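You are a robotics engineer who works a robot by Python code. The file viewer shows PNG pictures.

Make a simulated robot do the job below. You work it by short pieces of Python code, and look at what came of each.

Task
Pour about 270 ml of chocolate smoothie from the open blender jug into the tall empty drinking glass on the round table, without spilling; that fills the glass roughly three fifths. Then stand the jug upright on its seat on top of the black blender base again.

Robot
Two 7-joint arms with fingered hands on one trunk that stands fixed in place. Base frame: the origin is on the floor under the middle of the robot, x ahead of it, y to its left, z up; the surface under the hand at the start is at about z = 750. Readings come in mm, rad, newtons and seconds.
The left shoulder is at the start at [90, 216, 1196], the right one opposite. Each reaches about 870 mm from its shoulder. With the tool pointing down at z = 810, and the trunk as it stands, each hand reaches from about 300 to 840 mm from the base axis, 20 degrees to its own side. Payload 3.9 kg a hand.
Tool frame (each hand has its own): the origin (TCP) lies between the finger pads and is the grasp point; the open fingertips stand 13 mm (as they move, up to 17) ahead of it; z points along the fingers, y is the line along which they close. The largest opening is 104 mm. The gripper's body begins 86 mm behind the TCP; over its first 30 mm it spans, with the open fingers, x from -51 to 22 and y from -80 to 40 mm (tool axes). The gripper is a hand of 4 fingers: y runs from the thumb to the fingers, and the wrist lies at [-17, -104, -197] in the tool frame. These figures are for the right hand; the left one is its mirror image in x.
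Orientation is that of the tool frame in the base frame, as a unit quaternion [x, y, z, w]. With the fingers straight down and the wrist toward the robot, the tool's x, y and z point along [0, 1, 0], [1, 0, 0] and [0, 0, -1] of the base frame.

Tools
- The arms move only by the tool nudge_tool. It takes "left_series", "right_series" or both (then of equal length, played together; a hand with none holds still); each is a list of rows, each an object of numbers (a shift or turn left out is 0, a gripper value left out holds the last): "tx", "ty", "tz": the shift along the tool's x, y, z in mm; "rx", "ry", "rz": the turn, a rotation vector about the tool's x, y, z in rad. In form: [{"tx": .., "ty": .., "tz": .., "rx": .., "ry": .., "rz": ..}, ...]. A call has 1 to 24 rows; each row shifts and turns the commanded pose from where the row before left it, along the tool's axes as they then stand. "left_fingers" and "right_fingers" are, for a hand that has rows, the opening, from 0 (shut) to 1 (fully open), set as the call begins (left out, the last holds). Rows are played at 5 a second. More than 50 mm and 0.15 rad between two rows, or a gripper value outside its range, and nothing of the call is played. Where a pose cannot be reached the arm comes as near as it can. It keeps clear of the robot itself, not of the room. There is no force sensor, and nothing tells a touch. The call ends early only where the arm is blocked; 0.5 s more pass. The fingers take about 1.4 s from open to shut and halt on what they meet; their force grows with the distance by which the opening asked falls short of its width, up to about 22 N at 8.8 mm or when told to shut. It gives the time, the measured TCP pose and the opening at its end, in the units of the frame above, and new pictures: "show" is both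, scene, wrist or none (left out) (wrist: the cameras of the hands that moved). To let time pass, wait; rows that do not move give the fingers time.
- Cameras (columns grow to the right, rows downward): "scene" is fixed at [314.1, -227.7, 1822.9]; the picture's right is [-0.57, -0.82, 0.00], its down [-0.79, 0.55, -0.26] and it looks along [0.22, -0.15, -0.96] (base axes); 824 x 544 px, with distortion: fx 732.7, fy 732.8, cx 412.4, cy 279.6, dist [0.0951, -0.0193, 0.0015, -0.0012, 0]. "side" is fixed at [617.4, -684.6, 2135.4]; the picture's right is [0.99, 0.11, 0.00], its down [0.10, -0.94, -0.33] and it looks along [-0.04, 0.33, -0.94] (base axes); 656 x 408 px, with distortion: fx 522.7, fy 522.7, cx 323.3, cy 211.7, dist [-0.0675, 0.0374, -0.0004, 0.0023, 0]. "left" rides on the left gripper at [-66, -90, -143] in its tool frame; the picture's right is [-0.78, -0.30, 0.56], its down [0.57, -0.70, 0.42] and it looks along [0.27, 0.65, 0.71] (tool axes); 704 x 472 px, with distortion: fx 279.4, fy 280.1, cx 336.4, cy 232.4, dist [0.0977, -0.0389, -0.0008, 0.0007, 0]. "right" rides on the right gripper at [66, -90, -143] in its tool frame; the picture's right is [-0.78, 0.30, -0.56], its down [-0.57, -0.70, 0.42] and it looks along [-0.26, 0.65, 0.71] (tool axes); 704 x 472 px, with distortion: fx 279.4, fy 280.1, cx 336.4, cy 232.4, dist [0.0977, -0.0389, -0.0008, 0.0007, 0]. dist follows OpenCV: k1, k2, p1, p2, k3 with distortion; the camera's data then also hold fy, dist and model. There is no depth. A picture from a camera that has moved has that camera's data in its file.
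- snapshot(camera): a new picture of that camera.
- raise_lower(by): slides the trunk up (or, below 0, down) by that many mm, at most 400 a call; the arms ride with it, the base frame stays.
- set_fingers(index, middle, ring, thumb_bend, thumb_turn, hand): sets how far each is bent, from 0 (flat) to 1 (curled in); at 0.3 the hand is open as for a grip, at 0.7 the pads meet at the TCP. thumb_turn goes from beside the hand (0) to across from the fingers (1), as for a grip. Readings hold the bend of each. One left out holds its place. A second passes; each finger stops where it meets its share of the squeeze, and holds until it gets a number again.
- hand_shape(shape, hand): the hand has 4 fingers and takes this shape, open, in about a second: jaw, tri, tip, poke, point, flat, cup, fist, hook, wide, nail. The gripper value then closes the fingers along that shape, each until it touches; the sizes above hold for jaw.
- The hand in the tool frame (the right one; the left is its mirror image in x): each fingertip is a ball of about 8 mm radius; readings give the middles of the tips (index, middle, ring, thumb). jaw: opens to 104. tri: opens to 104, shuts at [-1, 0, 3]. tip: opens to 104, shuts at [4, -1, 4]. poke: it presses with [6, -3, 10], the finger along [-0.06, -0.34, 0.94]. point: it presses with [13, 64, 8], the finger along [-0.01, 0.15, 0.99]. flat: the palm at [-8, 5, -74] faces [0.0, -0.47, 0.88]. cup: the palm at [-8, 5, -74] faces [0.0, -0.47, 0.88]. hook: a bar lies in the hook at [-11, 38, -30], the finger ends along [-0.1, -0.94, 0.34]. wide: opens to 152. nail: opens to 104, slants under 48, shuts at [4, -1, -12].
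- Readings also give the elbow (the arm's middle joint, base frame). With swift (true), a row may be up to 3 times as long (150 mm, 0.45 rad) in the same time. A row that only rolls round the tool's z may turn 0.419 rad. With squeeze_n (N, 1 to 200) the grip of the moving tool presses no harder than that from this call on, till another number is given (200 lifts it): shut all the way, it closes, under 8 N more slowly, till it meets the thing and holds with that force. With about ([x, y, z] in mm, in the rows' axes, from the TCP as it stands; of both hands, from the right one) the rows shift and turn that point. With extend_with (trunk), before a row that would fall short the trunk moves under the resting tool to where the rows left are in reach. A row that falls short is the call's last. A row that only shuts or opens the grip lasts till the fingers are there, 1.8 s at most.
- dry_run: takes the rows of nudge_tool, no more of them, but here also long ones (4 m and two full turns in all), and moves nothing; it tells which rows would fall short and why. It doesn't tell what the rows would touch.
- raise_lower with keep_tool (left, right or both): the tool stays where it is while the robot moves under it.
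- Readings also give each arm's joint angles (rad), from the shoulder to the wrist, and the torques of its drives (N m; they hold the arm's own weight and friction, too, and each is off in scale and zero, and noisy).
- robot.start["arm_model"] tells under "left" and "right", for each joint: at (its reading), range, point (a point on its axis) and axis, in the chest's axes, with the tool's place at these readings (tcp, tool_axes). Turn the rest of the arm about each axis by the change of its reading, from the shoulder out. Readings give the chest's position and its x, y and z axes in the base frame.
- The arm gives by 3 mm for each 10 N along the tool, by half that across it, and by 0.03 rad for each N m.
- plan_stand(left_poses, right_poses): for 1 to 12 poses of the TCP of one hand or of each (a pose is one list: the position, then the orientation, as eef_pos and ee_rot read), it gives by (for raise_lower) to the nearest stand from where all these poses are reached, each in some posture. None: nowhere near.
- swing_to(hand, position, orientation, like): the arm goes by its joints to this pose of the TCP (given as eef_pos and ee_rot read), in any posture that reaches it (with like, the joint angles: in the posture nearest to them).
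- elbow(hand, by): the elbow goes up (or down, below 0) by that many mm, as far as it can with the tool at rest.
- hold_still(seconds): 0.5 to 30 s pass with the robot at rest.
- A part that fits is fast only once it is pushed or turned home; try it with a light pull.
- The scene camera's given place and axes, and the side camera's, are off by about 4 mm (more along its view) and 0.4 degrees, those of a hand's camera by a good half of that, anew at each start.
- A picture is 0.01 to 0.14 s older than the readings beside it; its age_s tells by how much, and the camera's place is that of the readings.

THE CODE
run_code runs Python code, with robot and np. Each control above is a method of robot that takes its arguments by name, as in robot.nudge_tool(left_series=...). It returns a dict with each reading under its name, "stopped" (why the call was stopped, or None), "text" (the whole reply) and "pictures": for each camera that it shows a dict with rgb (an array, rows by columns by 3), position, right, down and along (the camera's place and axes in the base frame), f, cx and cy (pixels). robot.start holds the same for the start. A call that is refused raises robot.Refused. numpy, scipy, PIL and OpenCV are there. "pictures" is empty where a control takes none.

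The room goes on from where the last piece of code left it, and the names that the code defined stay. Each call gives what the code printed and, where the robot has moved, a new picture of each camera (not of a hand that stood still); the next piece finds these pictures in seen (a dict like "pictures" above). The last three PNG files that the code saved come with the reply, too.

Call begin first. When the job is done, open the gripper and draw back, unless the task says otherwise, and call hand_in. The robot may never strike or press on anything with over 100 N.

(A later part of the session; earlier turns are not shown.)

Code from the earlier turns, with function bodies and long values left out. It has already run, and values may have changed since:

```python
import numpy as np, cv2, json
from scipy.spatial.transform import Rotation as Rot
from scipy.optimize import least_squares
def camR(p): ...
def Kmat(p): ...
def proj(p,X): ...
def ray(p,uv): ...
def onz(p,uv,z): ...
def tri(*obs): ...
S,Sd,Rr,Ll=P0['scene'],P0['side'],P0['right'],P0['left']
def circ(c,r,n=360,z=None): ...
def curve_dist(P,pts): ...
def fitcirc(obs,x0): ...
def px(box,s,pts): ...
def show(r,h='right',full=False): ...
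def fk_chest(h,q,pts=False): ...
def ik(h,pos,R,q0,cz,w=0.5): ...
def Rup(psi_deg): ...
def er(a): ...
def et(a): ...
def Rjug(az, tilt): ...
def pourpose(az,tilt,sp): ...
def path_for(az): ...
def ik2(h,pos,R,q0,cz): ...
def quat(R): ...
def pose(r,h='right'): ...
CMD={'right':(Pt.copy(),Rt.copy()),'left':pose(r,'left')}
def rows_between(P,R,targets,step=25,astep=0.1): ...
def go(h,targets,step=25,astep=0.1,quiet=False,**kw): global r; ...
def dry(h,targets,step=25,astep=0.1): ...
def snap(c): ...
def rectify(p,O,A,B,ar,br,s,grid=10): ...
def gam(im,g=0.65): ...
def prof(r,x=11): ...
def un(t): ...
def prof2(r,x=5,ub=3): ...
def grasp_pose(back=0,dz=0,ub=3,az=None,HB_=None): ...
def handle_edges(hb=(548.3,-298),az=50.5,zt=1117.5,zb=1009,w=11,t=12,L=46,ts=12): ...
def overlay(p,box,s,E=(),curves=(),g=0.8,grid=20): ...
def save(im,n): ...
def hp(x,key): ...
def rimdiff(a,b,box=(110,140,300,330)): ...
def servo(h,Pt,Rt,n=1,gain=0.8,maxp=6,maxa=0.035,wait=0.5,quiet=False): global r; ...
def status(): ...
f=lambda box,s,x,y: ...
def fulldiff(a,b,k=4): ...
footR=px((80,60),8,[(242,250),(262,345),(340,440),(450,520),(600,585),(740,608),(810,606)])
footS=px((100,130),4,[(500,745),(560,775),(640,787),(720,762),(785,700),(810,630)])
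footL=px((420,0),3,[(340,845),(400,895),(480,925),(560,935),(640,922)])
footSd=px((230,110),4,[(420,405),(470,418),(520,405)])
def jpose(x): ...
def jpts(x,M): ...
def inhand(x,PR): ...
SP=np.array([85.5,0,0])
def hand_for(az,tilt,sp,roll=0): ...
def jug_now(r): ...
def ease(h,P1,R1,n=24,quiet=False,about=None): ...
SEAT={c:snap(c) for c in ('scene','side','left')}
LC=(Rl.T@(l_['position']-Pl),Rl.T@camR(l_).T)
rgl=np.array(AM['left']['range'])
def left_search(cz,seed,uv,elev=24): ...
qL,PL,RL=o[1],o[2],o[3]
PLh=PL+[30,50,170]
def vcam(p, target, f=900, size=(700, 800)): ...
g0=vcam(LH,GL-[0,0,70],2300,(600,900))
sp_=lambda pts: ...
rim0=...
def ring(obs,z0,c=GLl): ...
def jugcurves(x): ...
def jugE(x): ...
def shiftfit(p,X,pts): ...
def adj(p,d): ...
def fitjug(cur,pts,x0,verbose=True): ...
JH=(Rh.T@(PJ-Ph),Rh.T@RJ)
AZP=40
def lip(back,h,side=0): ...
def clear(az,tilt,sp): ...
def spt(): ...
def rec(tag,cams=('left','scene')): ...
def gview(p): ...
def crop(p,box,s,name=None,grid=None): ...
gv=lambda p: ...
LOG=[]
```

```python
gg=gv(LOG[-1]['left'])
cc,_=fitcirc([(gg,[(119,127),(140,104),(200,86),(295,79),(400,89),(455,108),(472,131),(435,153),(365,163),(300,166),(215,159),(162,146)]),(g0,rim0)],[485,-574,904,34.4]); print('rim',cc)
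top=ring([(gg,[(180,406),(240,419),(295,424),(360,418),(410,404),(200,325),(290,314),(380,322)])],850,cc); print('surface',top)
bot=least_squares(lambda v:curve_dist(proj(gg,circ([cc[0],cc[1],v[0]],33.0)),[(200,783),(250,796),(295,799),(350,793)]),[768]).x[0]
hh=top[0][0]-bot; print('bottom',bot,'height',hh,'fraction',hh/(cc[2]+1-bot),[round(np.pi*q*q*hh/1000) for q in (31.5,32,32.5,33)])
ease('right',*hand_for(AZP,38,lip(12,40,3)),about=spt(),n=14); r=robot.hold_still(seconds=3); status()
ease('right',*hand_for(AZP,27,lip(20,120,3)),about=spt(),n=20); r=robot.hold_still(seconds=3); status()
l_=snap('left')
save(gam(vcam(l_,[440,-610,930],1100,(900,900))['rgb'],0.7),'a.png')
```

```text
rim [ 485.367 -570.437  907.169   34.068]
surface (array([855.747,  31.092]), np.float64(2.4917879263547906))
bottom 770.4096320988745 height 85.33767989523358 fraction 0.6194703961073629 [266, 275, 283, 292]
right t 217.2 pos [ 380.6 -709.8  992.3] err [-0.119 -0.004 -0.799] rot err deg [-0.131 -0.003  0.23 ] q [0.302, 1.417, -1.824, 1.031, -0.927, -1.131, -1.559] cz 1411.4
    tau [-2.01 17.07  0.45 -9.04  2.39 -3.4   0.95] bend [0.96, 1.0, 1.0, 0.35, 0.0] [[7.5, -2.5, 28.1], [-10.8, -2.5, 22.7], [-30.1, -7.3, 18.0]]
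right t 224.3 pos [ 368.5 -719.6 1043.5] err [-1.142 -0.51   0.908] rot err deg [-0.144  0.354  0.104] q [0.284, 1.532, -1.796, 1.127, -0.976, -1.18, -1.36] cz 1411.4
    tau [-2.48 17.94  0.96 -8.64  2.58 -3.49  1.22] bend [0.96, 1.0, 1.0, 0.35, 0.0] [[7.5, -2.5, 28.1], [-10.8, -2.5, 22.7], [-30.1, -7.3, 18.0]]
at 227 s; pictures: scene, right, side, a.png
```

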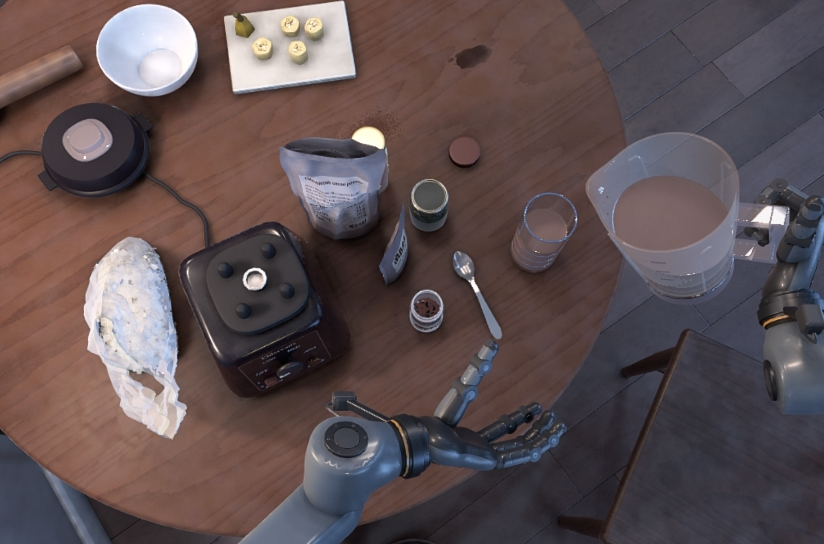

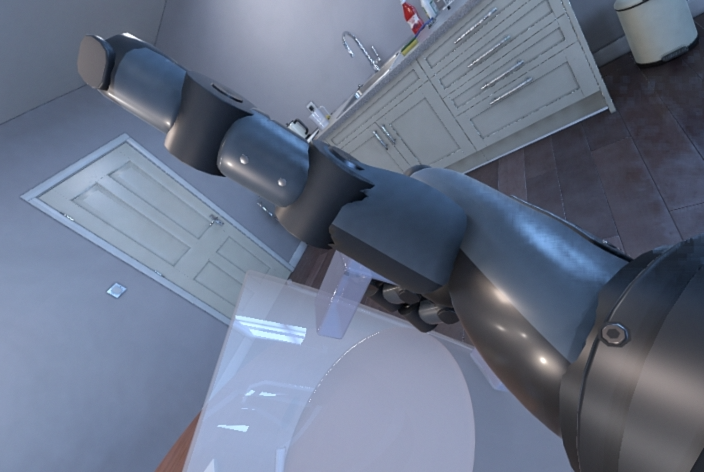

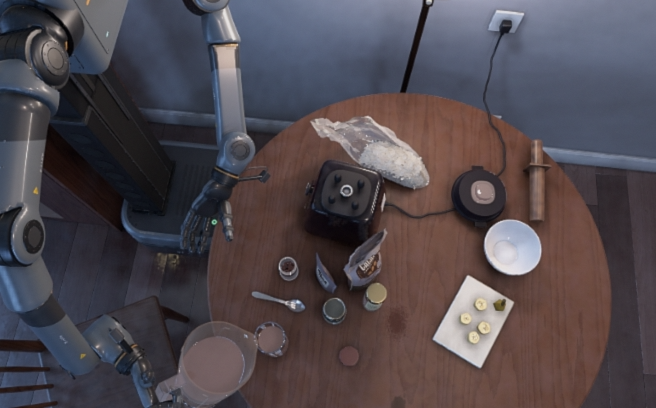

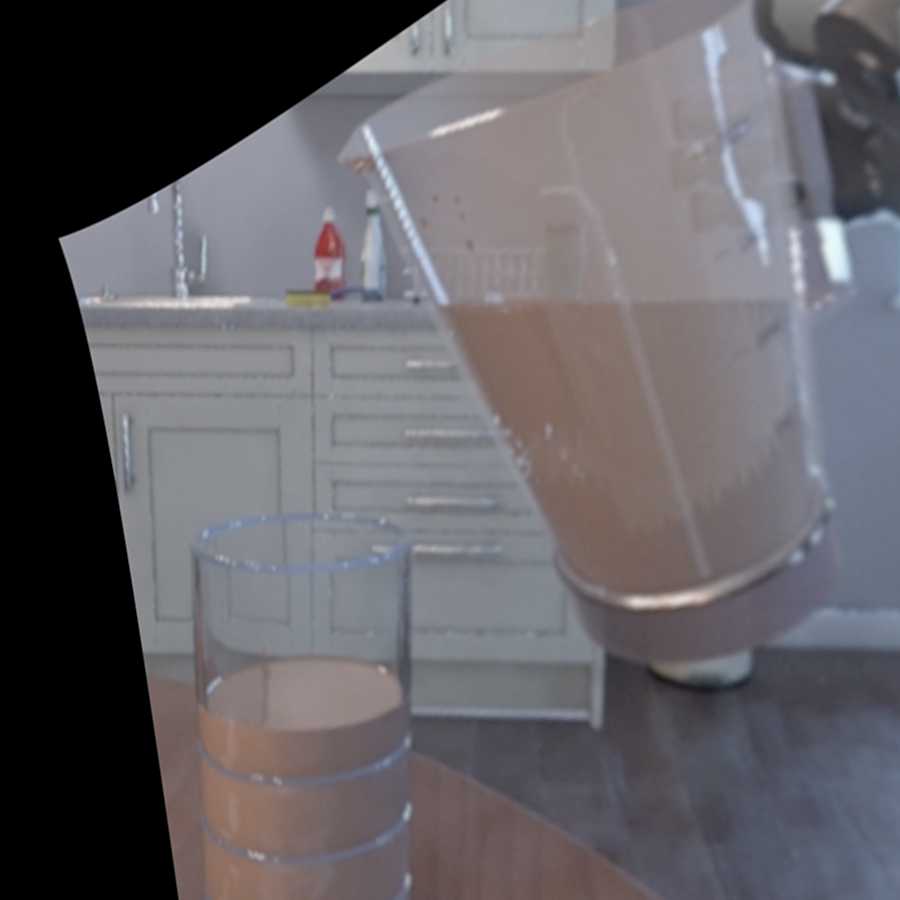

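```python
ease('right',*hand_for(AZP,18,lip(35,305,3)),about=spt(),n=24); r=robot.hold_still(seconds=1); status()
SC=np.array([623.3,-208.5,945])
def left_search2(cz,seed,uv,cam0,w=0.15):
    n=np.array([(uv[0]-336.4)/279.4,(uv[1]-232.4)/280,1]); n/=np.linalg.norm(n); dt=LC[1]@n
    tgt=np.array([623,-208,1010.])
    def f(q):
        P,R,pts,_=fk_chest('left',q,True); P=P+[0,0,cz]; c=P+R@LC[0]; d=tgt-c; L=np.linalg.norm(d); d/=L; pts=pts+[0,0,cz]
        tips=np.array([P+R@np.array(t) for t in ([0,65,10],[40,65,10],[0,-65,10])])
        mar=np.minimum(q-rgl[:,0],rgl[:,1]-q)
        return np.r_[200*(R@dt-d),w*(c-cam0),np.maximum(0,930-tips[:,2]),max(0,960-pts[5][2]),np.maximum(0,-40-tips[:,1]),200*np.maximum(0,0.25-mar),200*max(0,0.5-q[3]),0.3*(q-seed)]
    s=least_squares(f,seed,bounds=(rgl[:,0],rgl[:,1]),max_nfev=80); q=s.x
    P,R,pts,_=fk_chest('left',q,True); P=P+[0,0,cz]; c=P+R@LC[0]
    return s.cost,q,P,R,c,pts[3]+[0,0,cz],pts[5]+[0,0,cz]
cz=r['chest position'][2]; LS2={}
for uv in ((560,330),(520,150),(560,250),(450,100),(480,300)):
    o=min((left_search2(cz,np.array(sd),uv,np.array([520,70,1000.])) for sd in ([0.9,0.3,-1.5,1.0,-0.3,0.5,-1.1],[1.0,0.5,-1.4,1.2,-1,0.9,-2],[1.0,0.5,-1.4,1.2,1,0.6,-2])),key=lambda o:o[0]); LS2[uv]=o
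    print(uv,'cost',round(o[0]),'q',o[1].round(2),'tcp',o[2].round(),'cam',o[4].round(),'elbow',o[5].round(),'wrist',o[6].round())
save(np.hstack([gam(crop(SEAT['scene'],(195,220,320,345),7,None,10),0.55),gam(crop(SEAT['side'],(312,155,382,225),12.5 and 12,None,10),0.55).tolist()+[[[0,0,0]]*840]*35]).astype(np.uint8),'a.png')
save(gam(crop(SEAT['left'],(490,230,680,400),5,None,20),0.55),'b.png')
```

```text
right t 232.9 pos [ 356.2 -729.3 1200.9] err [-1.284 -0.008 -1.181] rot err deg [0.204 0.297 0.019] q [0.311, 2.004, -1.721, 1.517, -1.091, -1.119, -1.176] cz 1411.4
    tau [-3.13 18.19  2.74 -9.01  3.05 -3.49  1.33] bend [0.95, 0.99, 1.0, 0.35, 0.0] [[6.9, -0.4, 29.9], [-11.1, -1.9, 23.7], [-29.8, -5.2, 17.8]]
(560, 330) cost 81 q [ 0.58  0.75 -1.31  1.28 -0.6   0.82 -1.57] tcp [471. -16. 986.] cam [ 546.  147. 1020.] elbow [ 238.  385. 1231.] wrist [ 469.  194. 1060.]
(520, 150) cost 2 q [ 0.89  0.45 -1.66  0.94  1.25  0.81  0.13] tcp [674.  -9. 989.] cam [514.  78. 999.] elbow [ 310.  289. 1246.] wrist [ 545.  172. 1011.]
(560, 250) cost 0 q [ 0.88  0.19 -1.79  0.5   1.28  1.19  0.47] tcp [ 674.  -23. 1026.] cam [ 519.   71. 1000.] elbow [ 301.  218. 1224.] wrist [556. 162. 986.]
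(450, 100) cost 9 q [ 0.62  0.5  -1.15  1.1   0.56  0.42  0.06] tcp [665.   6. 983.] cam [505.  92. 998.] elbow [ 259.  319. 1206.] wrist [ 535.  176. 1043.]
(480, 300) cost 125 q [ 0.42  0.73 -1.13  1.35 -0.68  0.56 -1.82] tcp [504.  -9. 991.] cam [ 537.  163. 1044.] elbow [ 201.  387. 1207.] wrist [ 444.  196. 1057.]
at 234 s; pictures: scene, right, side, a.png, b.png
```

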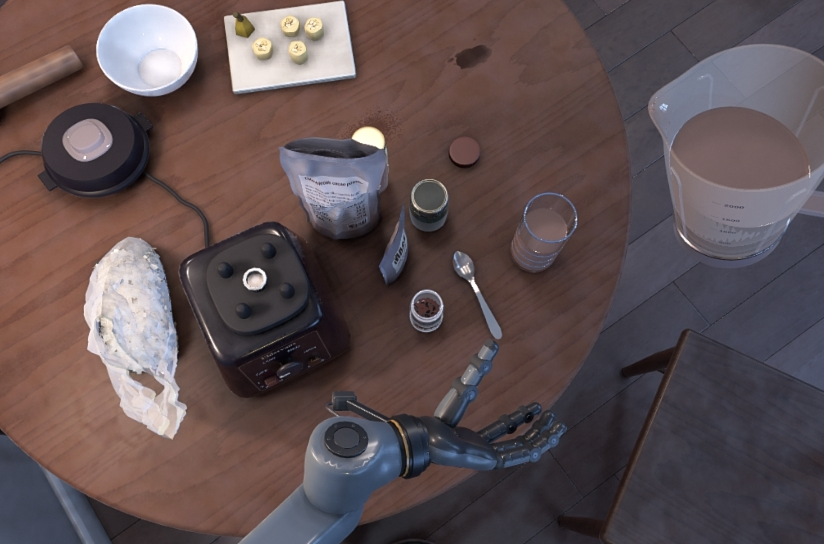

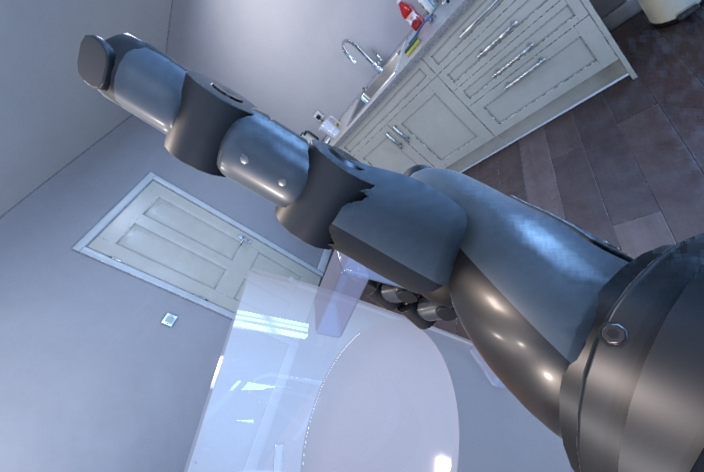

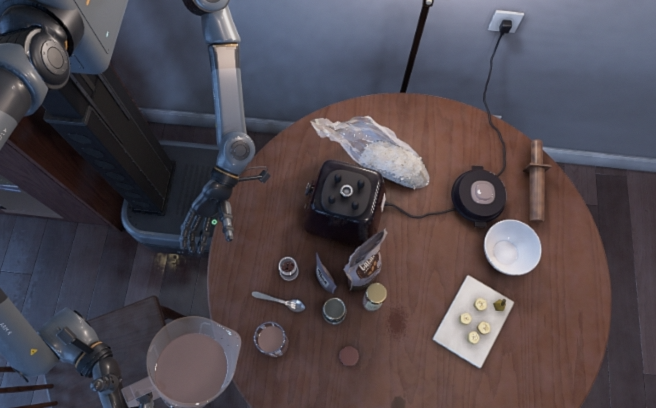

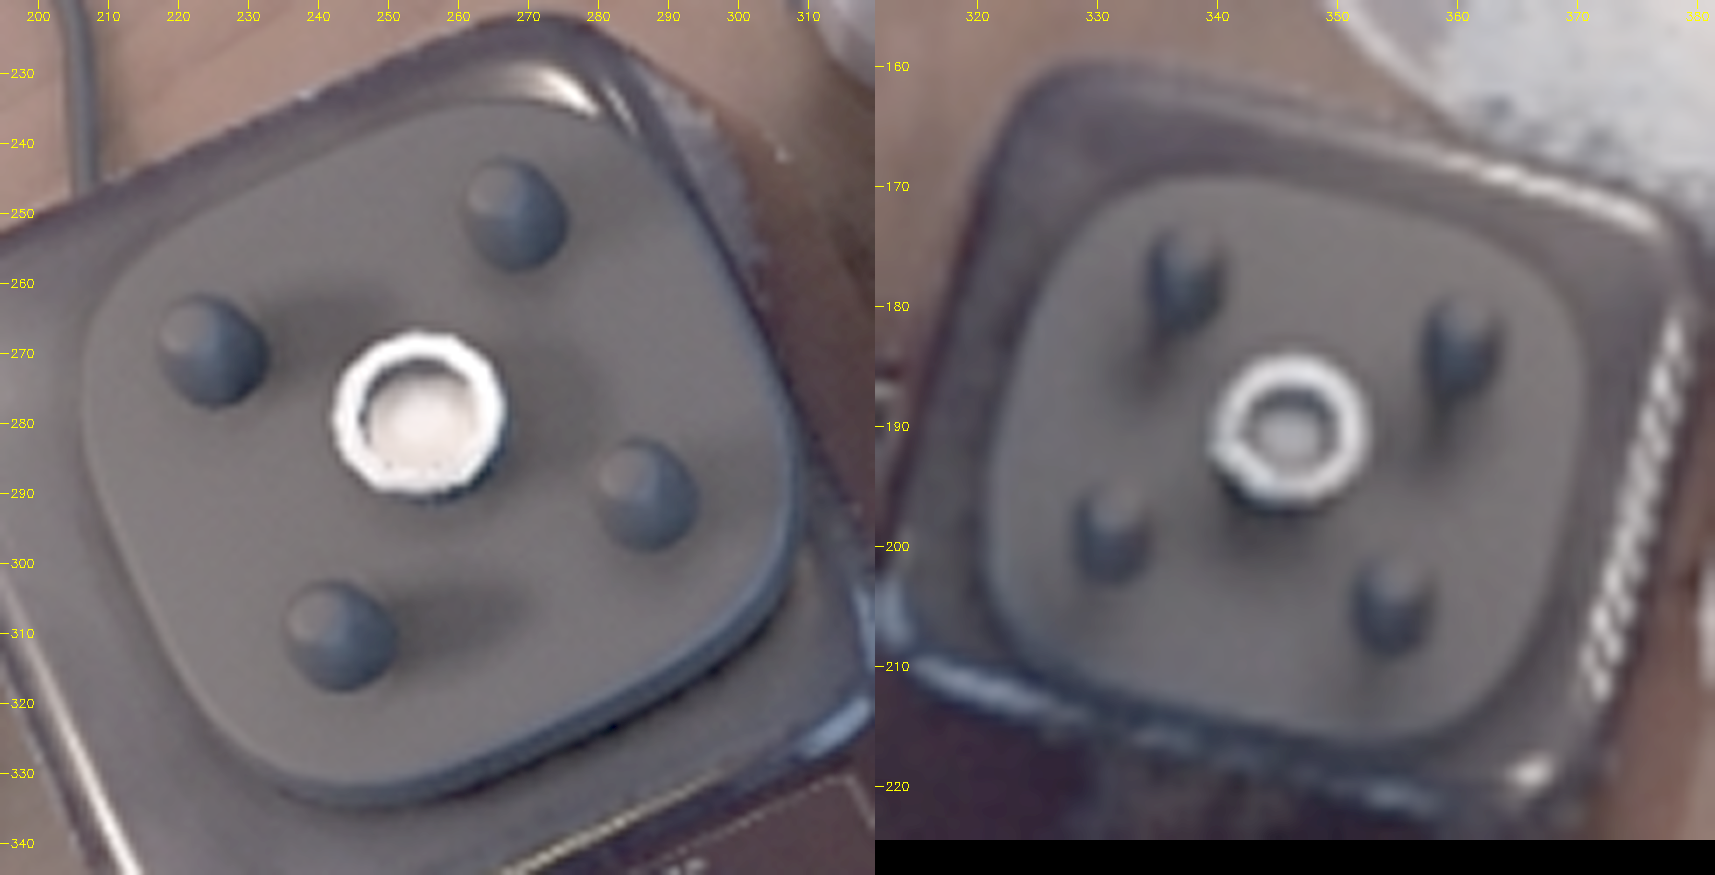

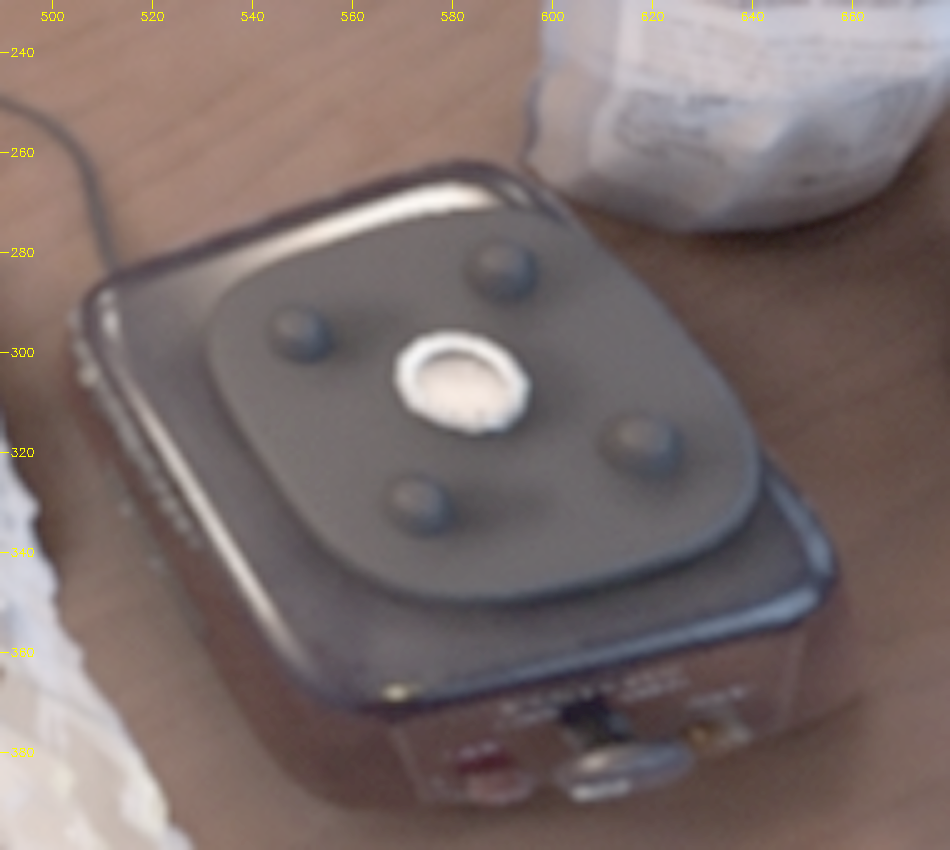

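```python
o=LS2[(520,150)]; qL2,PL2,RL2=o[1],o[2],o[3]
ease('left',PLh+[0,0,20],RL,n=14)
PL2h=PL2+[-20,20,170]; qh,e,m=ik2('left',PL2h,RL2,qL2,r['chest position'][2]); print(qh,e,m)
try:
    r=robot.swing_to(hand='left',position=PL2h.tolist(),orientation=quat(RL2),like=qh.tolist()); show(r,'left',True); CMD['left']=(PL2h,RL2)
    status(); print(pose(r)[0])
    dry('left',[(PL2,RL2)])
except robot.Refused as e: print('refused',e)
```

```text
left t 237.1 pos [ 364.8 -340.4 1175.4] err [ 1.81  -0.411  0.83 ] rot err deg [ 0.19  -0.035  0.045] q [1.312, 0.265, -1.677, 1.503, -0.244, 0.337, -0.754] cz 1411.4
[ 0.95   0.956 -1.367  1.733  1.584  0.444 -0.266] 0.01712786077218756 0.7800448593120382
t 239.4 stopped stopped (left hand): the arm was blocked; the commanded pose is now the measured one left pos [625.8, -84.6, 1178.7] rot [0.861, 0.108, 0.273, 0.416] w 104.2
   bend [0.3, 0.3, 0.3, 0.3, 0.98] tips [[-12.0, 58.8, 3.3], [10.9, 60.3, 3.6], [34.9, 59.5, -0.1], [0.2, -60.4, 1.2]]
   q [0.99, 0.812, -1.379, 1.7, 1.166, 0.382, -0.37] tau [15.68, 4.96, 8.71, 2.27, -0.59, 0.8, 0.42] elbow [310.6, 371.3, 1320.5] chest [1.7, -6.2, 1410.9]
    tau [-3.84 18.35  2.59 -9.08  3.12 -3.71  1.42] bend [0.95, 0.99, 1.0, 0.35, 0.0] [[6.9, -0.4, 29.9], [-11.1, -1.9, 23.7], [-29.8, -5.2, 17.8]]
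[ 357.5 -730.2 1201. ]
7 left hand would fall short: row 7 (row 7: the arm is stretched; short by 9.0 mm and 0.0 rad; the last pose is in reach with the trunk moved by -150.0 mm; with extend_with the robot looks for a place from which the rows are in reach)
left fingertips at the last pose, as now bent (base frame): [[698.0, -122.0, 1068.0], [718.0, -114.0, 1077.0], [735.0, -102.0, 1088.0], [713.0, -42.0, 980.0]]
at 239 s; pictures: scene, left, side
```

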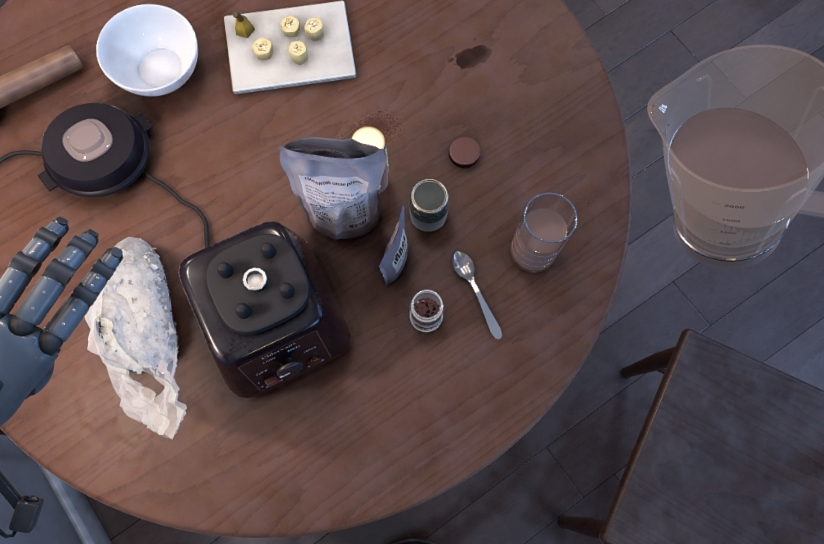

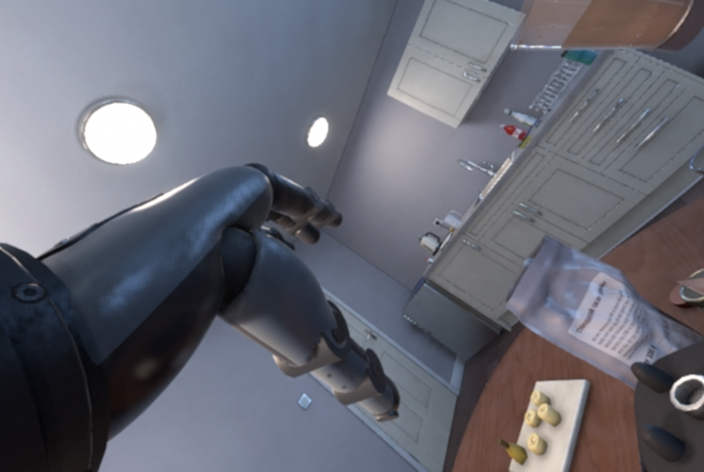

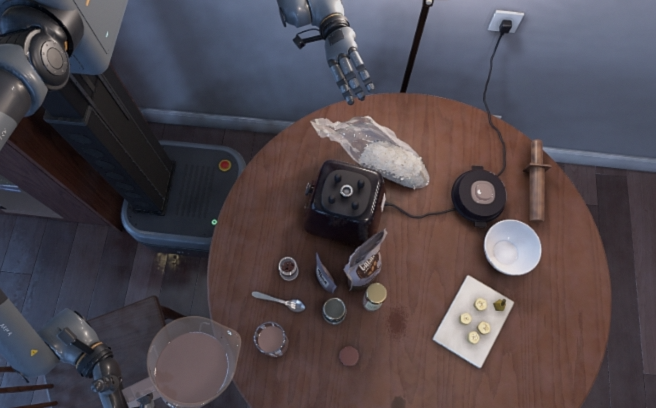

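```python
print(r['text'])
CMD['left']=pose(r,'left')
for uv in ((160,122),(250,131),(560,166),(640,174)): print('baseboard foot',onz(Sd,uv,0).round())
d_=snap('side'); save(gam(crop(d_,(200,0,480,140),5,None,20),0.7),'a.png')
q=np.array(r['left_joint angles']); print((fk_chest('left',q,True)[2]+[0,0,r['chest position'][2]]).round())
```

```text
t: 239.4
left_eef_pos: [625.8, -84.6, 1178.7]
left_ee_rot: [0.861, 0.108, 0.273, 0.416]
left_grip_width: 104.2
left_shape: jaw
left_bend: [0.3, 0.3, 0.3, 0.3, 0.98]
left_fingertips: [[-12.0, 58.8, 3.3], [10.9, 60.3, 3.6], [34.9, 59.5, -0.1], [0.2, -60.4, 1.2]]
left_joint angles: [0.99, 0.812, -1.379, 1.7, 1.166, 0.382, -0.37]
left_joint torques: [15.68, 4.96, 8.71, 2.27, -0.59, 0.8, 0.42]
left_elbow: [310.6, 371.3, 1320.5]
right_eef_pos: [357.5, -730.2, 1201.0]
right_ee_rot: [0.714, -0.006, 0.698, -0.052]
right_grip_width: 92.7
right_shape: fingers
right_bend: [0.95, 0.99, 1.0, 0.35, 0.0]
right_fingertips: [[6.9, -9.4, -47.8], [-11.1, -7.8, -54.0], [-29.8, -7.9, -60.7], [107.1, -29.1, -79.8]]
right_joint angles: [0.312, 2.002, -1.721, 1.517, -1.093, -1.117, -1.178]
right_joint torques: [8.36, 26.2, 7.76, -8.12, 2.61, -4.37, 1.3]
right_elbow: [69.7, -496.2, 1503.8]
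trunk travel left (down, up): [-864.0, 76.0]
chest position: [1.7, -6.2, 1410.9]
chest axes: [[1.0, -0.0002, -0.0016], [0.0002, 1.0, 0.0041], [0.0016, -0.0041, 1.0]]
stopped (left hand): the arm was blocked; the commanded pose is now the measured one
baseboard foot [-268.  421.    0.]
baseboard foot [159. 417.   0.]
baseboard foot [1575.  395.    0.]
baseboard foot [1940.  396.    0.]
[[  70.  154. 1411.]
 [  87.  221. 1420.]
 [ 150.  273. 1393.]
 [ 313.  373. 1319.]
 [ 381.  295. 1275.]
 [ 531.  122. 1204.]
 [ 554.   72. 1208.]]
at 239 s; pictures: a.png
```

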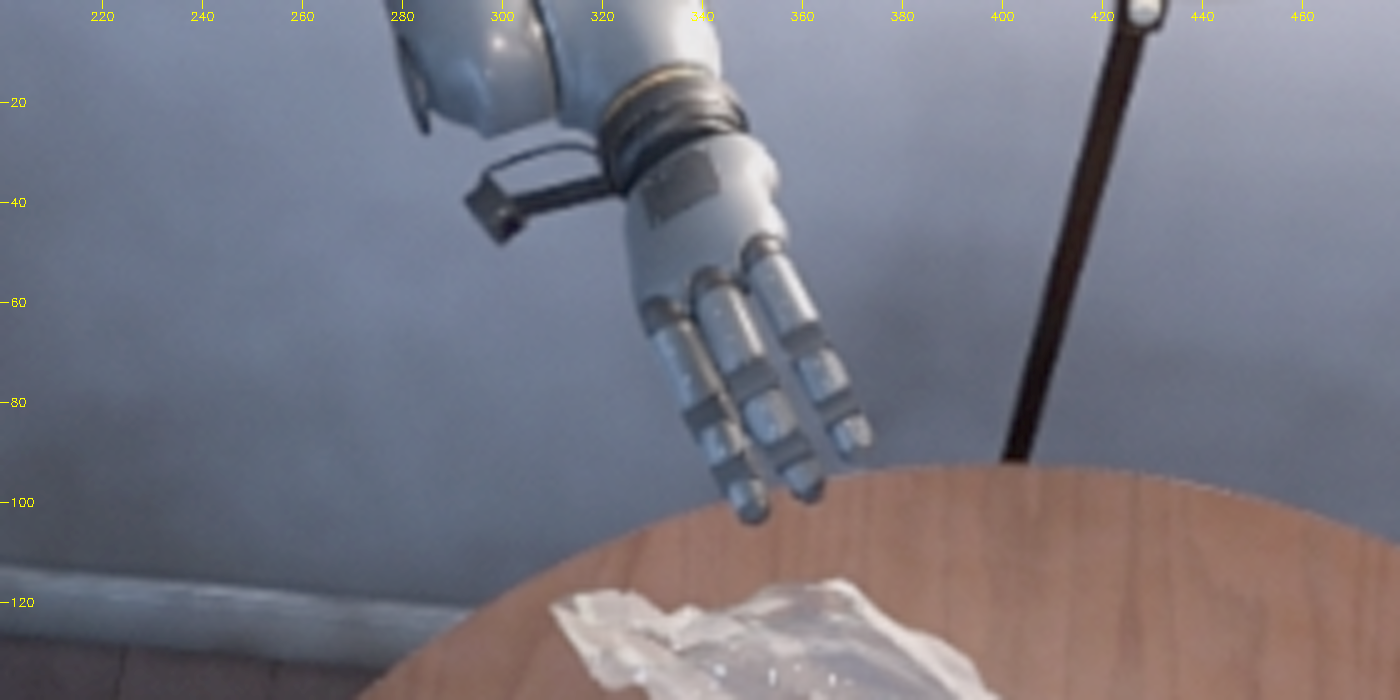

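```python
cz=r['chest position'][2]; q0=np.array(r['left_joint angles'])
PL3=PL2+[-15,10,25]
q1,e,m=ik2('left',PL3,RL2,qL2+[0,-0.1,0,0,0,0,0],cz); print(q1,e,m)
for s in np.linspace(0,1,9):
    P,R,pts,_=fk_chest('left',q0+(q1-q0)*s,True); P=P+[0,0,cz]
    tips=np.array([P+R@np.array(t) for t in ([-12,60,3],[35,60,0],[0,-60,1],LC[0])])
    print(round(s,2),'elbow',(pts[3]+[0,0,cz]).round(),'wrist',(pts[5]+[0,0,cz]).round(),'tips,cam',tips.round().tolist())
```

```text
[ 0.879  0.609 -1.59   1.201  1.285  0.731  0.006] 0.005318782173198419 0.9756665686315569
0.0 elbow [ 313.  373. 1319.] wrist [ 531.  122. 1204.] tips,cam [[612.0, -125.0, 1221.0], [649.0, -104.0, 1241.0], [626.0, -44.0, 1133.0], [491.0, 44.0, 1157.0]]
0.12 elbow [ 313.  368. 1312.] wrist [ 535.  128. 1181.] tips,cam [[624.0, -116.0, 1200.0], [662.0, -93.0, 1216.0], [630.0, -37.0, 1109.0], [494.0, 48.0, 1139.0]]
0.25 elbow [ 312.  363. 1304.] wrist [ 537.  134. 1158.] tips,cam [[635.0, -105.0, 1179.0], [673.0, -81.0, 1192.0], [633.0, -29.0, 1086.0], [496.0, 52.0, 1121.0]]
0.38 elbow [ 312.  358. 1297.] wrist [ 538.  142. 1136.] tips,cam [[645.0, -95.0, 1158.0], [683.0, -68.0, 1169.0], [635.0, -21.0, 1063.0], [498.0, 56.0, 1103.0]]
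0.5 elbow [ 311.  353. 1290.] wrist [ 538.  149. 1114.] tips,cam [[654.0, -83.0, 1138.0], [691.0, -55.0, 1145.0], [637.0, -13.0, 1041.0], [499.0, 62.0, 1086.0]]
0.62 elbow [ 309.  348. 1283.] wrist [ 538.  157. 1093.] tips,cam [[661.0, -71.0, 1118.0], [698.0, -42.0, 1123.0], [637.0, -4.0, 1020.0], [500.0, 68.0, 1070.0]]
0.75 elbow [ 308.  343. 1276.] wrist [ 536.  165. 1073.] tips,cam [[667.0, -58.0, 1099.0], [703.0, -28.0, 1101.0], [637.0, 5.0, 1000.0], [500.0, 74.0, 1054.0]]
0.88 elbow [ 306.  337. 1269.] wrist [ 533.  173. 1054.] tips,cam [[672.0, -45.0, 1080.0], [707.0, -14.0, 1081.0], [637.0, 14.0, 982.0], [500.0, 81.0, 1039.0]]
1.0 elbow [ 304.  332. 1262.] wrist [ 530.  182. 1036.] tips,cam [[676.0, -31.0, 1063.0], [710.0, 1.0, 1061.0], [635.0, 24.0, 964.0], [499.0, 88.0, 1024.0]]
at 239 s; pictures: none, as the robot has not moved
```

```python
PL3=PL2+[-15,-5,20]
def f(q):
    p,Rt,pts,_=fk_chest('left',q,True)
    return np.r_[p+[0,0,cz]-PL3,300*Rot.from_matrix(Rt@RL2.T).as_rotvec(),0.2*(pts[3][1]-265)]
q1=least_squares(f,q1,bounds=(rgl[:,0],rgl[:,1])).x; print(q1,f(q1).round(1))
ys=[]
for s in np.linspace(0,1,11):
    P,R,pts,_=fk_chest('left',q0+(q1-q0)*s,True); P=P+[0,0,cz]
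    tips=np.array([P+R@np.array(t) for t in ([-12,60,3],[35,60,0],[0,-60,1])]); ys.append((round(pts[3][1]),round(tips[:,2].min())))
print(ys)
if max(y for y,z in ys[1:])<ys[0][0] and min(z for y,z in ys)>930:
    r=robot.swing_to(hand='left',position=PL3.tolist(),orientation=quat(RL2),like=q1.tolist()); show(r,'left',True); CMD['left']=pose(r,'left')
    r=robot.hold_still(seconds=1); status(); print(pose(r)[0],r['chest position'])
    LSeat=snap('left'); ls=vcam(LSeat,[623,-208,950],1800,(1100,700)); save(gam(crop(ls,(0,0,1100,700),1,None,50),0.55),'a.png')
```

```text
[ 1.242  0.43  -2.217  1.156  1.87   1.072 -0.002] [-0. -0. -0. -0. -0. -0.  0.]
[(373, 1133), (363, 1103), (352, 1075), (341, 1049), (330, 1026), (319, 1005), (308, 987), (297, 974), (287, 964), (276, 959), (265, 959)]
t 241.8 stopped None left pos [658.4, -13.5, 1010.8] rot [0.824, 0.32, 0.13, 0.449] w 104.2
   bend [0.3, 0.3, 0.3, 0.3, 0.98] tips [[-12.0, 58.8, 3.3], [10.9, 60.3, 3.6], [34.9, 59.5, -0.1], [0.2, -60.4, 1.2]]
   q [1.197, 0.487, -2.117, 1.187, 1.78, 1.014, -0.026] tau [17.81, 4.78, 5.64, -2.81, -0.48, 0.87, 0.34] elbow [354.4, 280.3, 1319.8] chest [1.8, -3.3, 1410.7]
    tau [-3.83 17.63  2.47 -8.93  3.02 -3.58  1.35] bend [0.95, 0.99, 1.0, 0.35, 0.0] [[6.9, -0.4, 29.9], [-11.1, -1.9, 23.7], [-29.8, -5.2, 17.8]]
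[ 356.7 -726.6 1201.4] [1.8, -3.2, 1410.7]
at 243 s; pictures: scene, left, side, a.png
```

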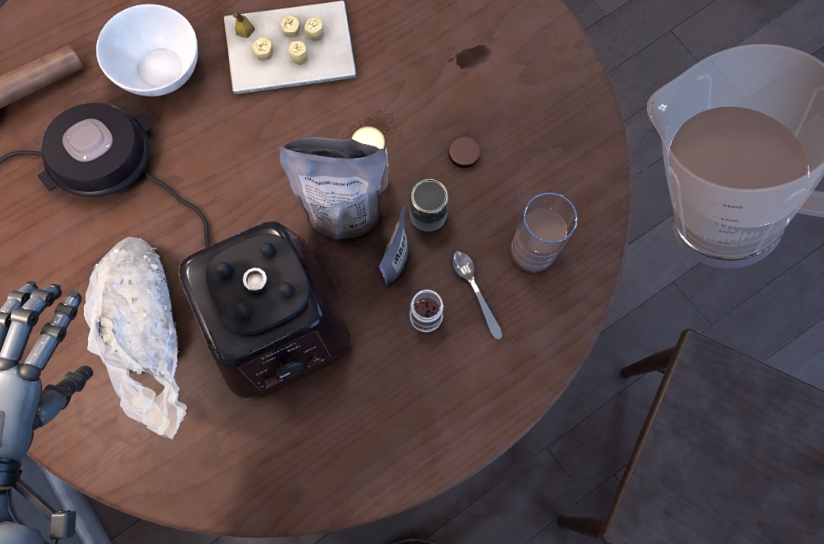

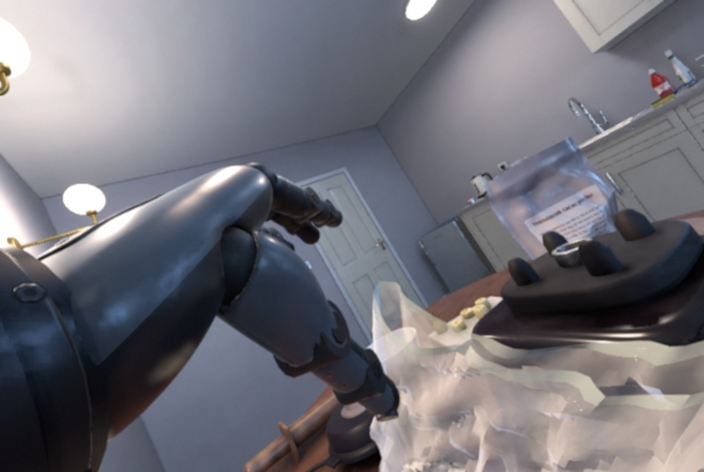

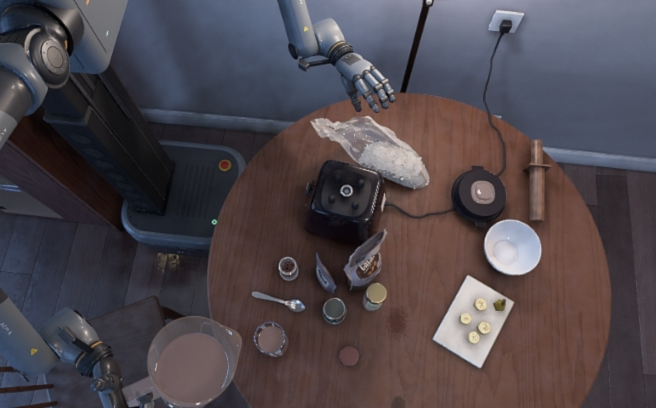

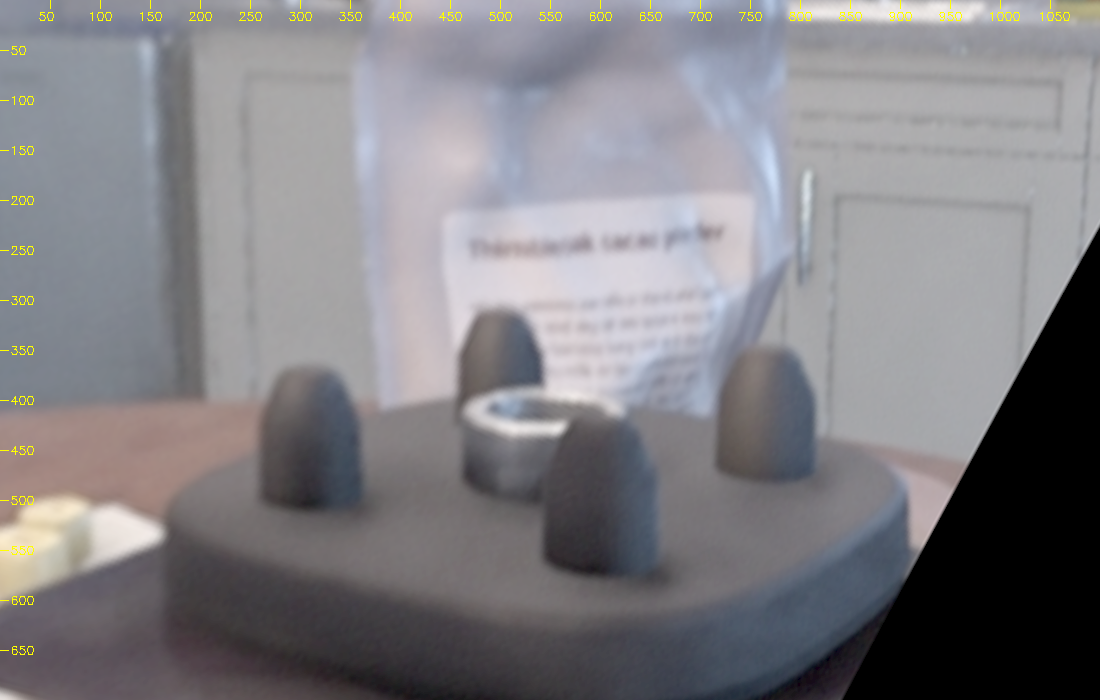

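```python
sS=px((195,220),7,[(190,325),(495,185),(630,468),(315,608),(419,413)])
sD=px((312,155),12,[(x-875,y) for x,y in [(1465,320),(1398,582),(1115,505),(1190,248),(1291,428)]])
sL=[(312,372),(500,313),(768,351),(600,420),(545,412)]
SP3=[]
for a,b,c in zip(sS,sD,sL):
    X,e=tri((S,a),(Sd,b),(ls,c)); X2,e2=tri((S,a),(ls,c)); SP3.append(X2); print(X.round(1),e,X2.round(1),e2)
SP3=np.array(SP3); SCEN=SP3[:4].mean(0); print('posts centre',SCEN,'radius',np.linalg.norm(SP3[:4]-SCEN,axis=1),'coupling',SP3[4])
eS=(np.array(sS)-proj(S,SP3)).mean(0); eD=(np.array(sD)-proj(Sd,SP3)).mean(0); eL=(np.array(sL)-proj(ls,SP3)).mean(0); print(eS,eD,eL)
# pad height from post feet
for X,uv in zip(SP3[[0,2,3]],[(312,508),(768,480),(602,576)]):
    d=ls['position'][:2]-X[:2]; d/=np.linalg.norm(d)
    print(least_squares(lambda z:proj(ls,[*(X[:2]+9*d),z[0]])[0][1]-uv[1],[930]).x)
# original foot in the aligned cameras
print(fitcirc([(adj(S,eS),footS),(adj(Sd,eD),footSd),(Rr,footR),(Ll,footL)],[623,-208,930,56]))
x=jug_now(r); sp0=jpts(x,SP)[0]; print(x,sp0)
```

```text
[ 656.7 -182.   949.8] [2.6, 1.7, 1.5] [ 658.2 -183.2  948.7] [1.6, 1.6]
[ 648.3 -239.7  949.5] [2.5, 1.7, 1.2] [ 649.6 -240.5  948.8] [1.7, 1.7]
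[ 590.4 -230.3  949.5] [3.0, 2.4, 1.4] [ 592.  -231.8  948.2] [1.6, 1.6]
[ 599.9 -172.5  950. ] [3.2, 2.4, 1.5] [ 601.7 -174.   948.6] [1.8, 1.8]
[ 623.6 -205.7  940.4] [2.4, 1.7, 1.3] [ 625.  -206.9  939.3] [1.4, 1.4]
posts centre [ 625.371 -207.394  948.576] radius [40.801 41.003 41.349 40.907] coupling [ 624.982 -206.94   939.31 ]
[-1.051 -0.813] [-1.232 -1.136] [8.736 3.092]
[926.704]
[926.043]
[925.884]
(array([ 623.615, -210.085,  931.283,   57.326]), array([ 2.5,  1.6,  2.1,  1.7,  0.5, -1.1, -0.9, -0.2,  0.8, -0.8, -0.2, -0.3, -0.2,  0.1,  0.3,  0.7, -1. , -1.2, -1.5, -1. , -0.7]))
[ 393.772 -644.486 1235.081   40.17    18.081    0.241] [ 455.88  -592.058 1208.545]
at 243 s; pictures: none, as the robot has not moved
```

```python
print('pouch top',tri((S,(280,147)),(Sd,(385,229)))[0],tri((S,(388,148)),(Sd,(343,269)))[0])
SEATC=np.array([625.2,-207.2,926.3]); FC=np.array([0,0,-229.])
def hand_foot(az,tilt,foot,roll=0):
    Rj=Rot.from_euler('ZYX',[az,tilt,roll],degrees=True).as_matrix(); Pj=np.array(foot,float)-Rj@FC
    Rh=Rj@JH[1].T; return Pj-Rh@JH[0],Rh
W2=[hand_foot(45,17,[435,-530,1010]),hand_foot(50,16,[525,-365,1005]),hand_foot(53,14,[605,-232,1000]),hand_foot(53,0,[625,-207,985]),hand_foot(53,0,[625,-207,926])]
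dry('right',W2,step=49)
for w in W2[:3]:
    ease('right',*w); r=robot.hold_still(seconds=0.8); status()
r=robot.hold_still(seconds=1.5)
l_=snap('left'); save(gam(vcam(l_,[623,-208,1040],1000,(900,900))['rgb'],0.65),'a.png')
```

```text
pouch top [ 717.505 -319.648 1020.146] [ 634.89  -422.294 1034.764]
17 every row is in reach
right fingertips at the last pose, as now bent (base frame): [[566.0, -289.0, 1095.0], [563.0, -286.0, 1077.0], [559.0, -282.0, 1057.0], [515.0, -311.0, 1188.0]]
right t 248.4 pos [ 453.2 -565.4 1193.8] err [ 0.22   1.877 -0.142] rot err deg [-0.01   0.364  0.111] q [0.396, 1.953, -1.571, 1.895, -0.937, -1.157, -1.662] cz 1411.3
    tau [ 0.69 11.62  5.72 -3.84  0.89 -3.74  1.32] bend [0.95, 0.99, 1.0, 0.35, 0.0] [[6.9, -0.4, 29.9], [-11.1, -1.9, 23.7], [-29.8, -5.2, 17.8]]
right t 254.5 pos [ 542.5 -400.9 1189.2] err [-1.599  2.126  0.524] rot err deg [ 0.045  0.331 -0.283] q [0.536, 1.628, -1.468, 2.026, -0.747, -1.267, -2.143] cz 1410.6
    tau [ 5.66  6.13  8.77  1.3  -1.61 -2.8   1.38] bend [0.95, 0.99, 1.0, 0.35, 0.0] [[7.1, -1.5, 30.1], [-11.1, -1.9, 23.7], [-29.8, -5.2, 17.8]]
right t 260.8 pos [ 621.5 -272.1 1182.3] err [-0.711  1.985 -0.676] rot err deg [ 0.123  0.723 -0.113] q [0.726, 1.23, -1.47, 1.901, -0.611, -1.358, -2.393] cz 1404.2
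    tau [11.54  1.65 10.69  2.93 -2.92 -1.86  1.42] bend [0.95, 0.99, 1.0, 0.35, 0.0] [[7.6, -0.8, 29.4], [-11.1, -1.9, 23.7], [-29.8, -5.2, 17.8]]
at 263 s; pictures: scene, right, side, a.png
```

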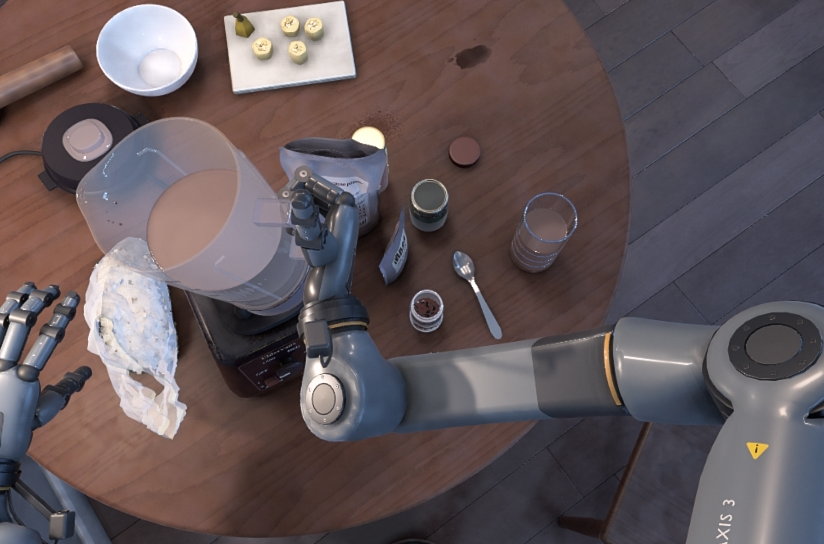

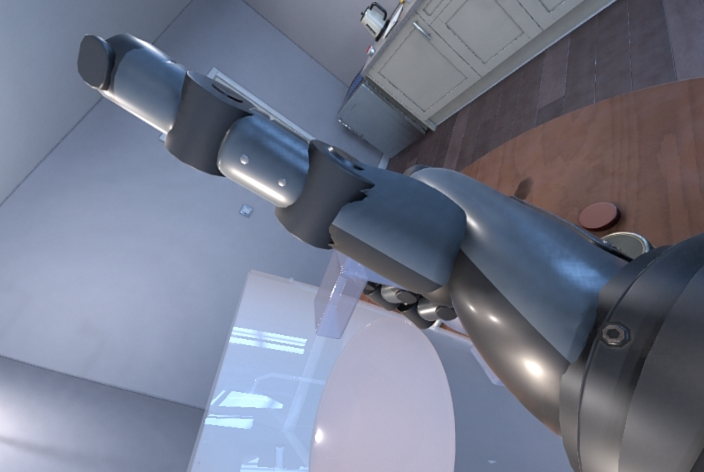

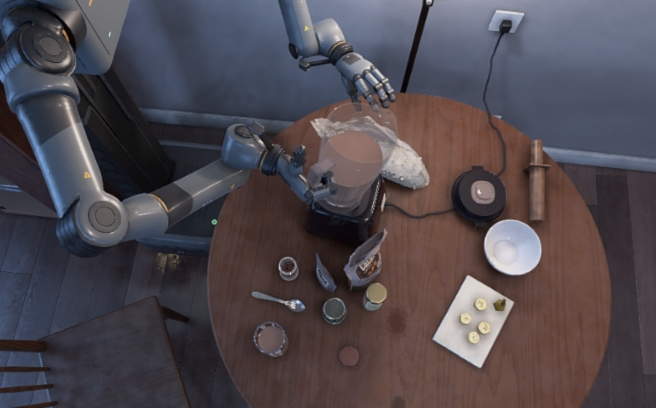

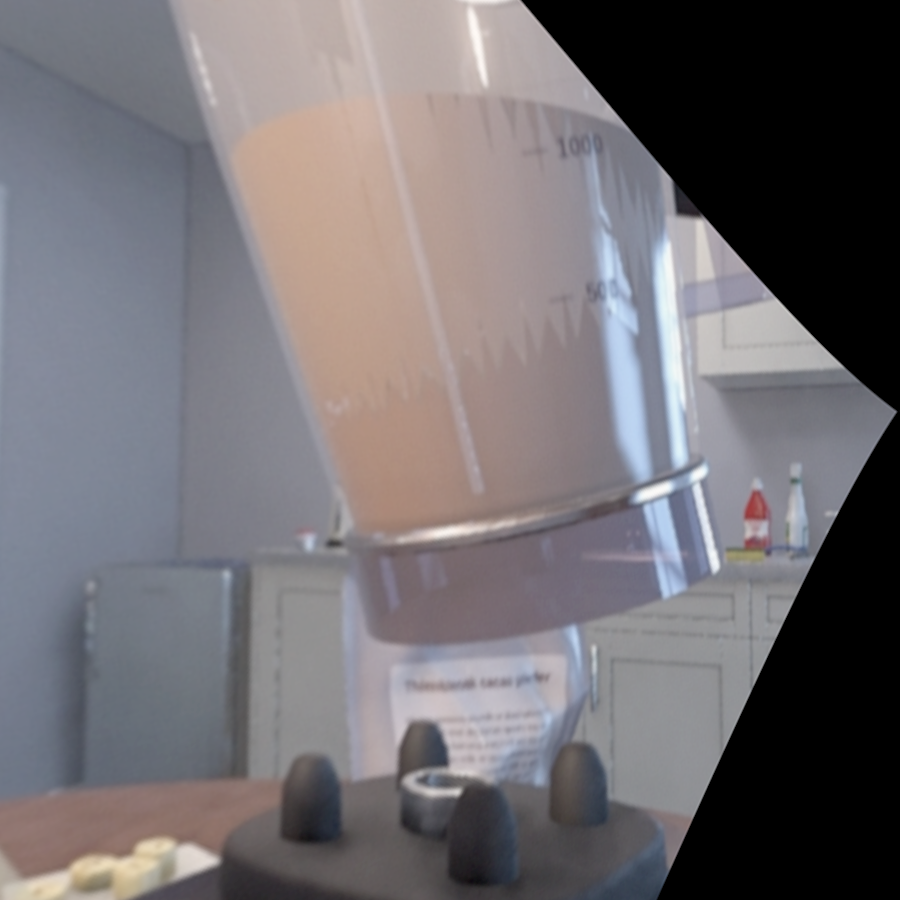

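```python
ease('right',*hand_foot(53,0,[625,-207,982])); r=robot.hold_still(seconds=2.5); status()
def views():
    global B,PB,bl
    B={c:snap(c) for c in ('scene','side','left','right')}; PB=pose(r)
    B['scene']=adj(B['scene'],eS); B['side']=adj(B['side'],eD)
    bl=vcam(B['left'],[623,-208,1010],1300,(900,900)); bl=adj(bl,eL*1300/1800)
views(); x=jug_now(r); print(x)
save(overlay(bl,(0,0,900,900),1,[],[circ(SEATC+[0,0,22],41)],g=0.65,grid=50),'a.png')
save(overlay(B['scene'],(80,100,380,350),4,[],[],g=0.7),'b.png')
save(np.hstack([overlay(B['side'],(290,90,410,230),6,[],[],g=0.65,grid=10),overlay(B['right'],(160,192,560,472),3,[],[],g=0.8)]),'c.png')
```

```text
right t 267.9 pos [ 614.3 -282.  1153.5] err [-1.687  1.886 -0.415] rot err deg [-0.128  0.633  0.054] q [0.646, 1.141, -1.461, 1.747, -0.757, -1.37, -2.077] cz 1404.2
    tau [11.49  1.2  10.2   3.28 -2.45 -2.32  1.59] bend [0.95, 0.99, 1.0, 0.35, 0.0] [[7.6, -0.8, 29.4], [-11.1, -1.9, 23.7], [-29.8, -5.2, 17.8]]
[ 623.313 -205.34  1210.639   52.998   -0.042    0.154]
at 270 s; pictures: scene, right, side, a.png, b.png, c.png
```

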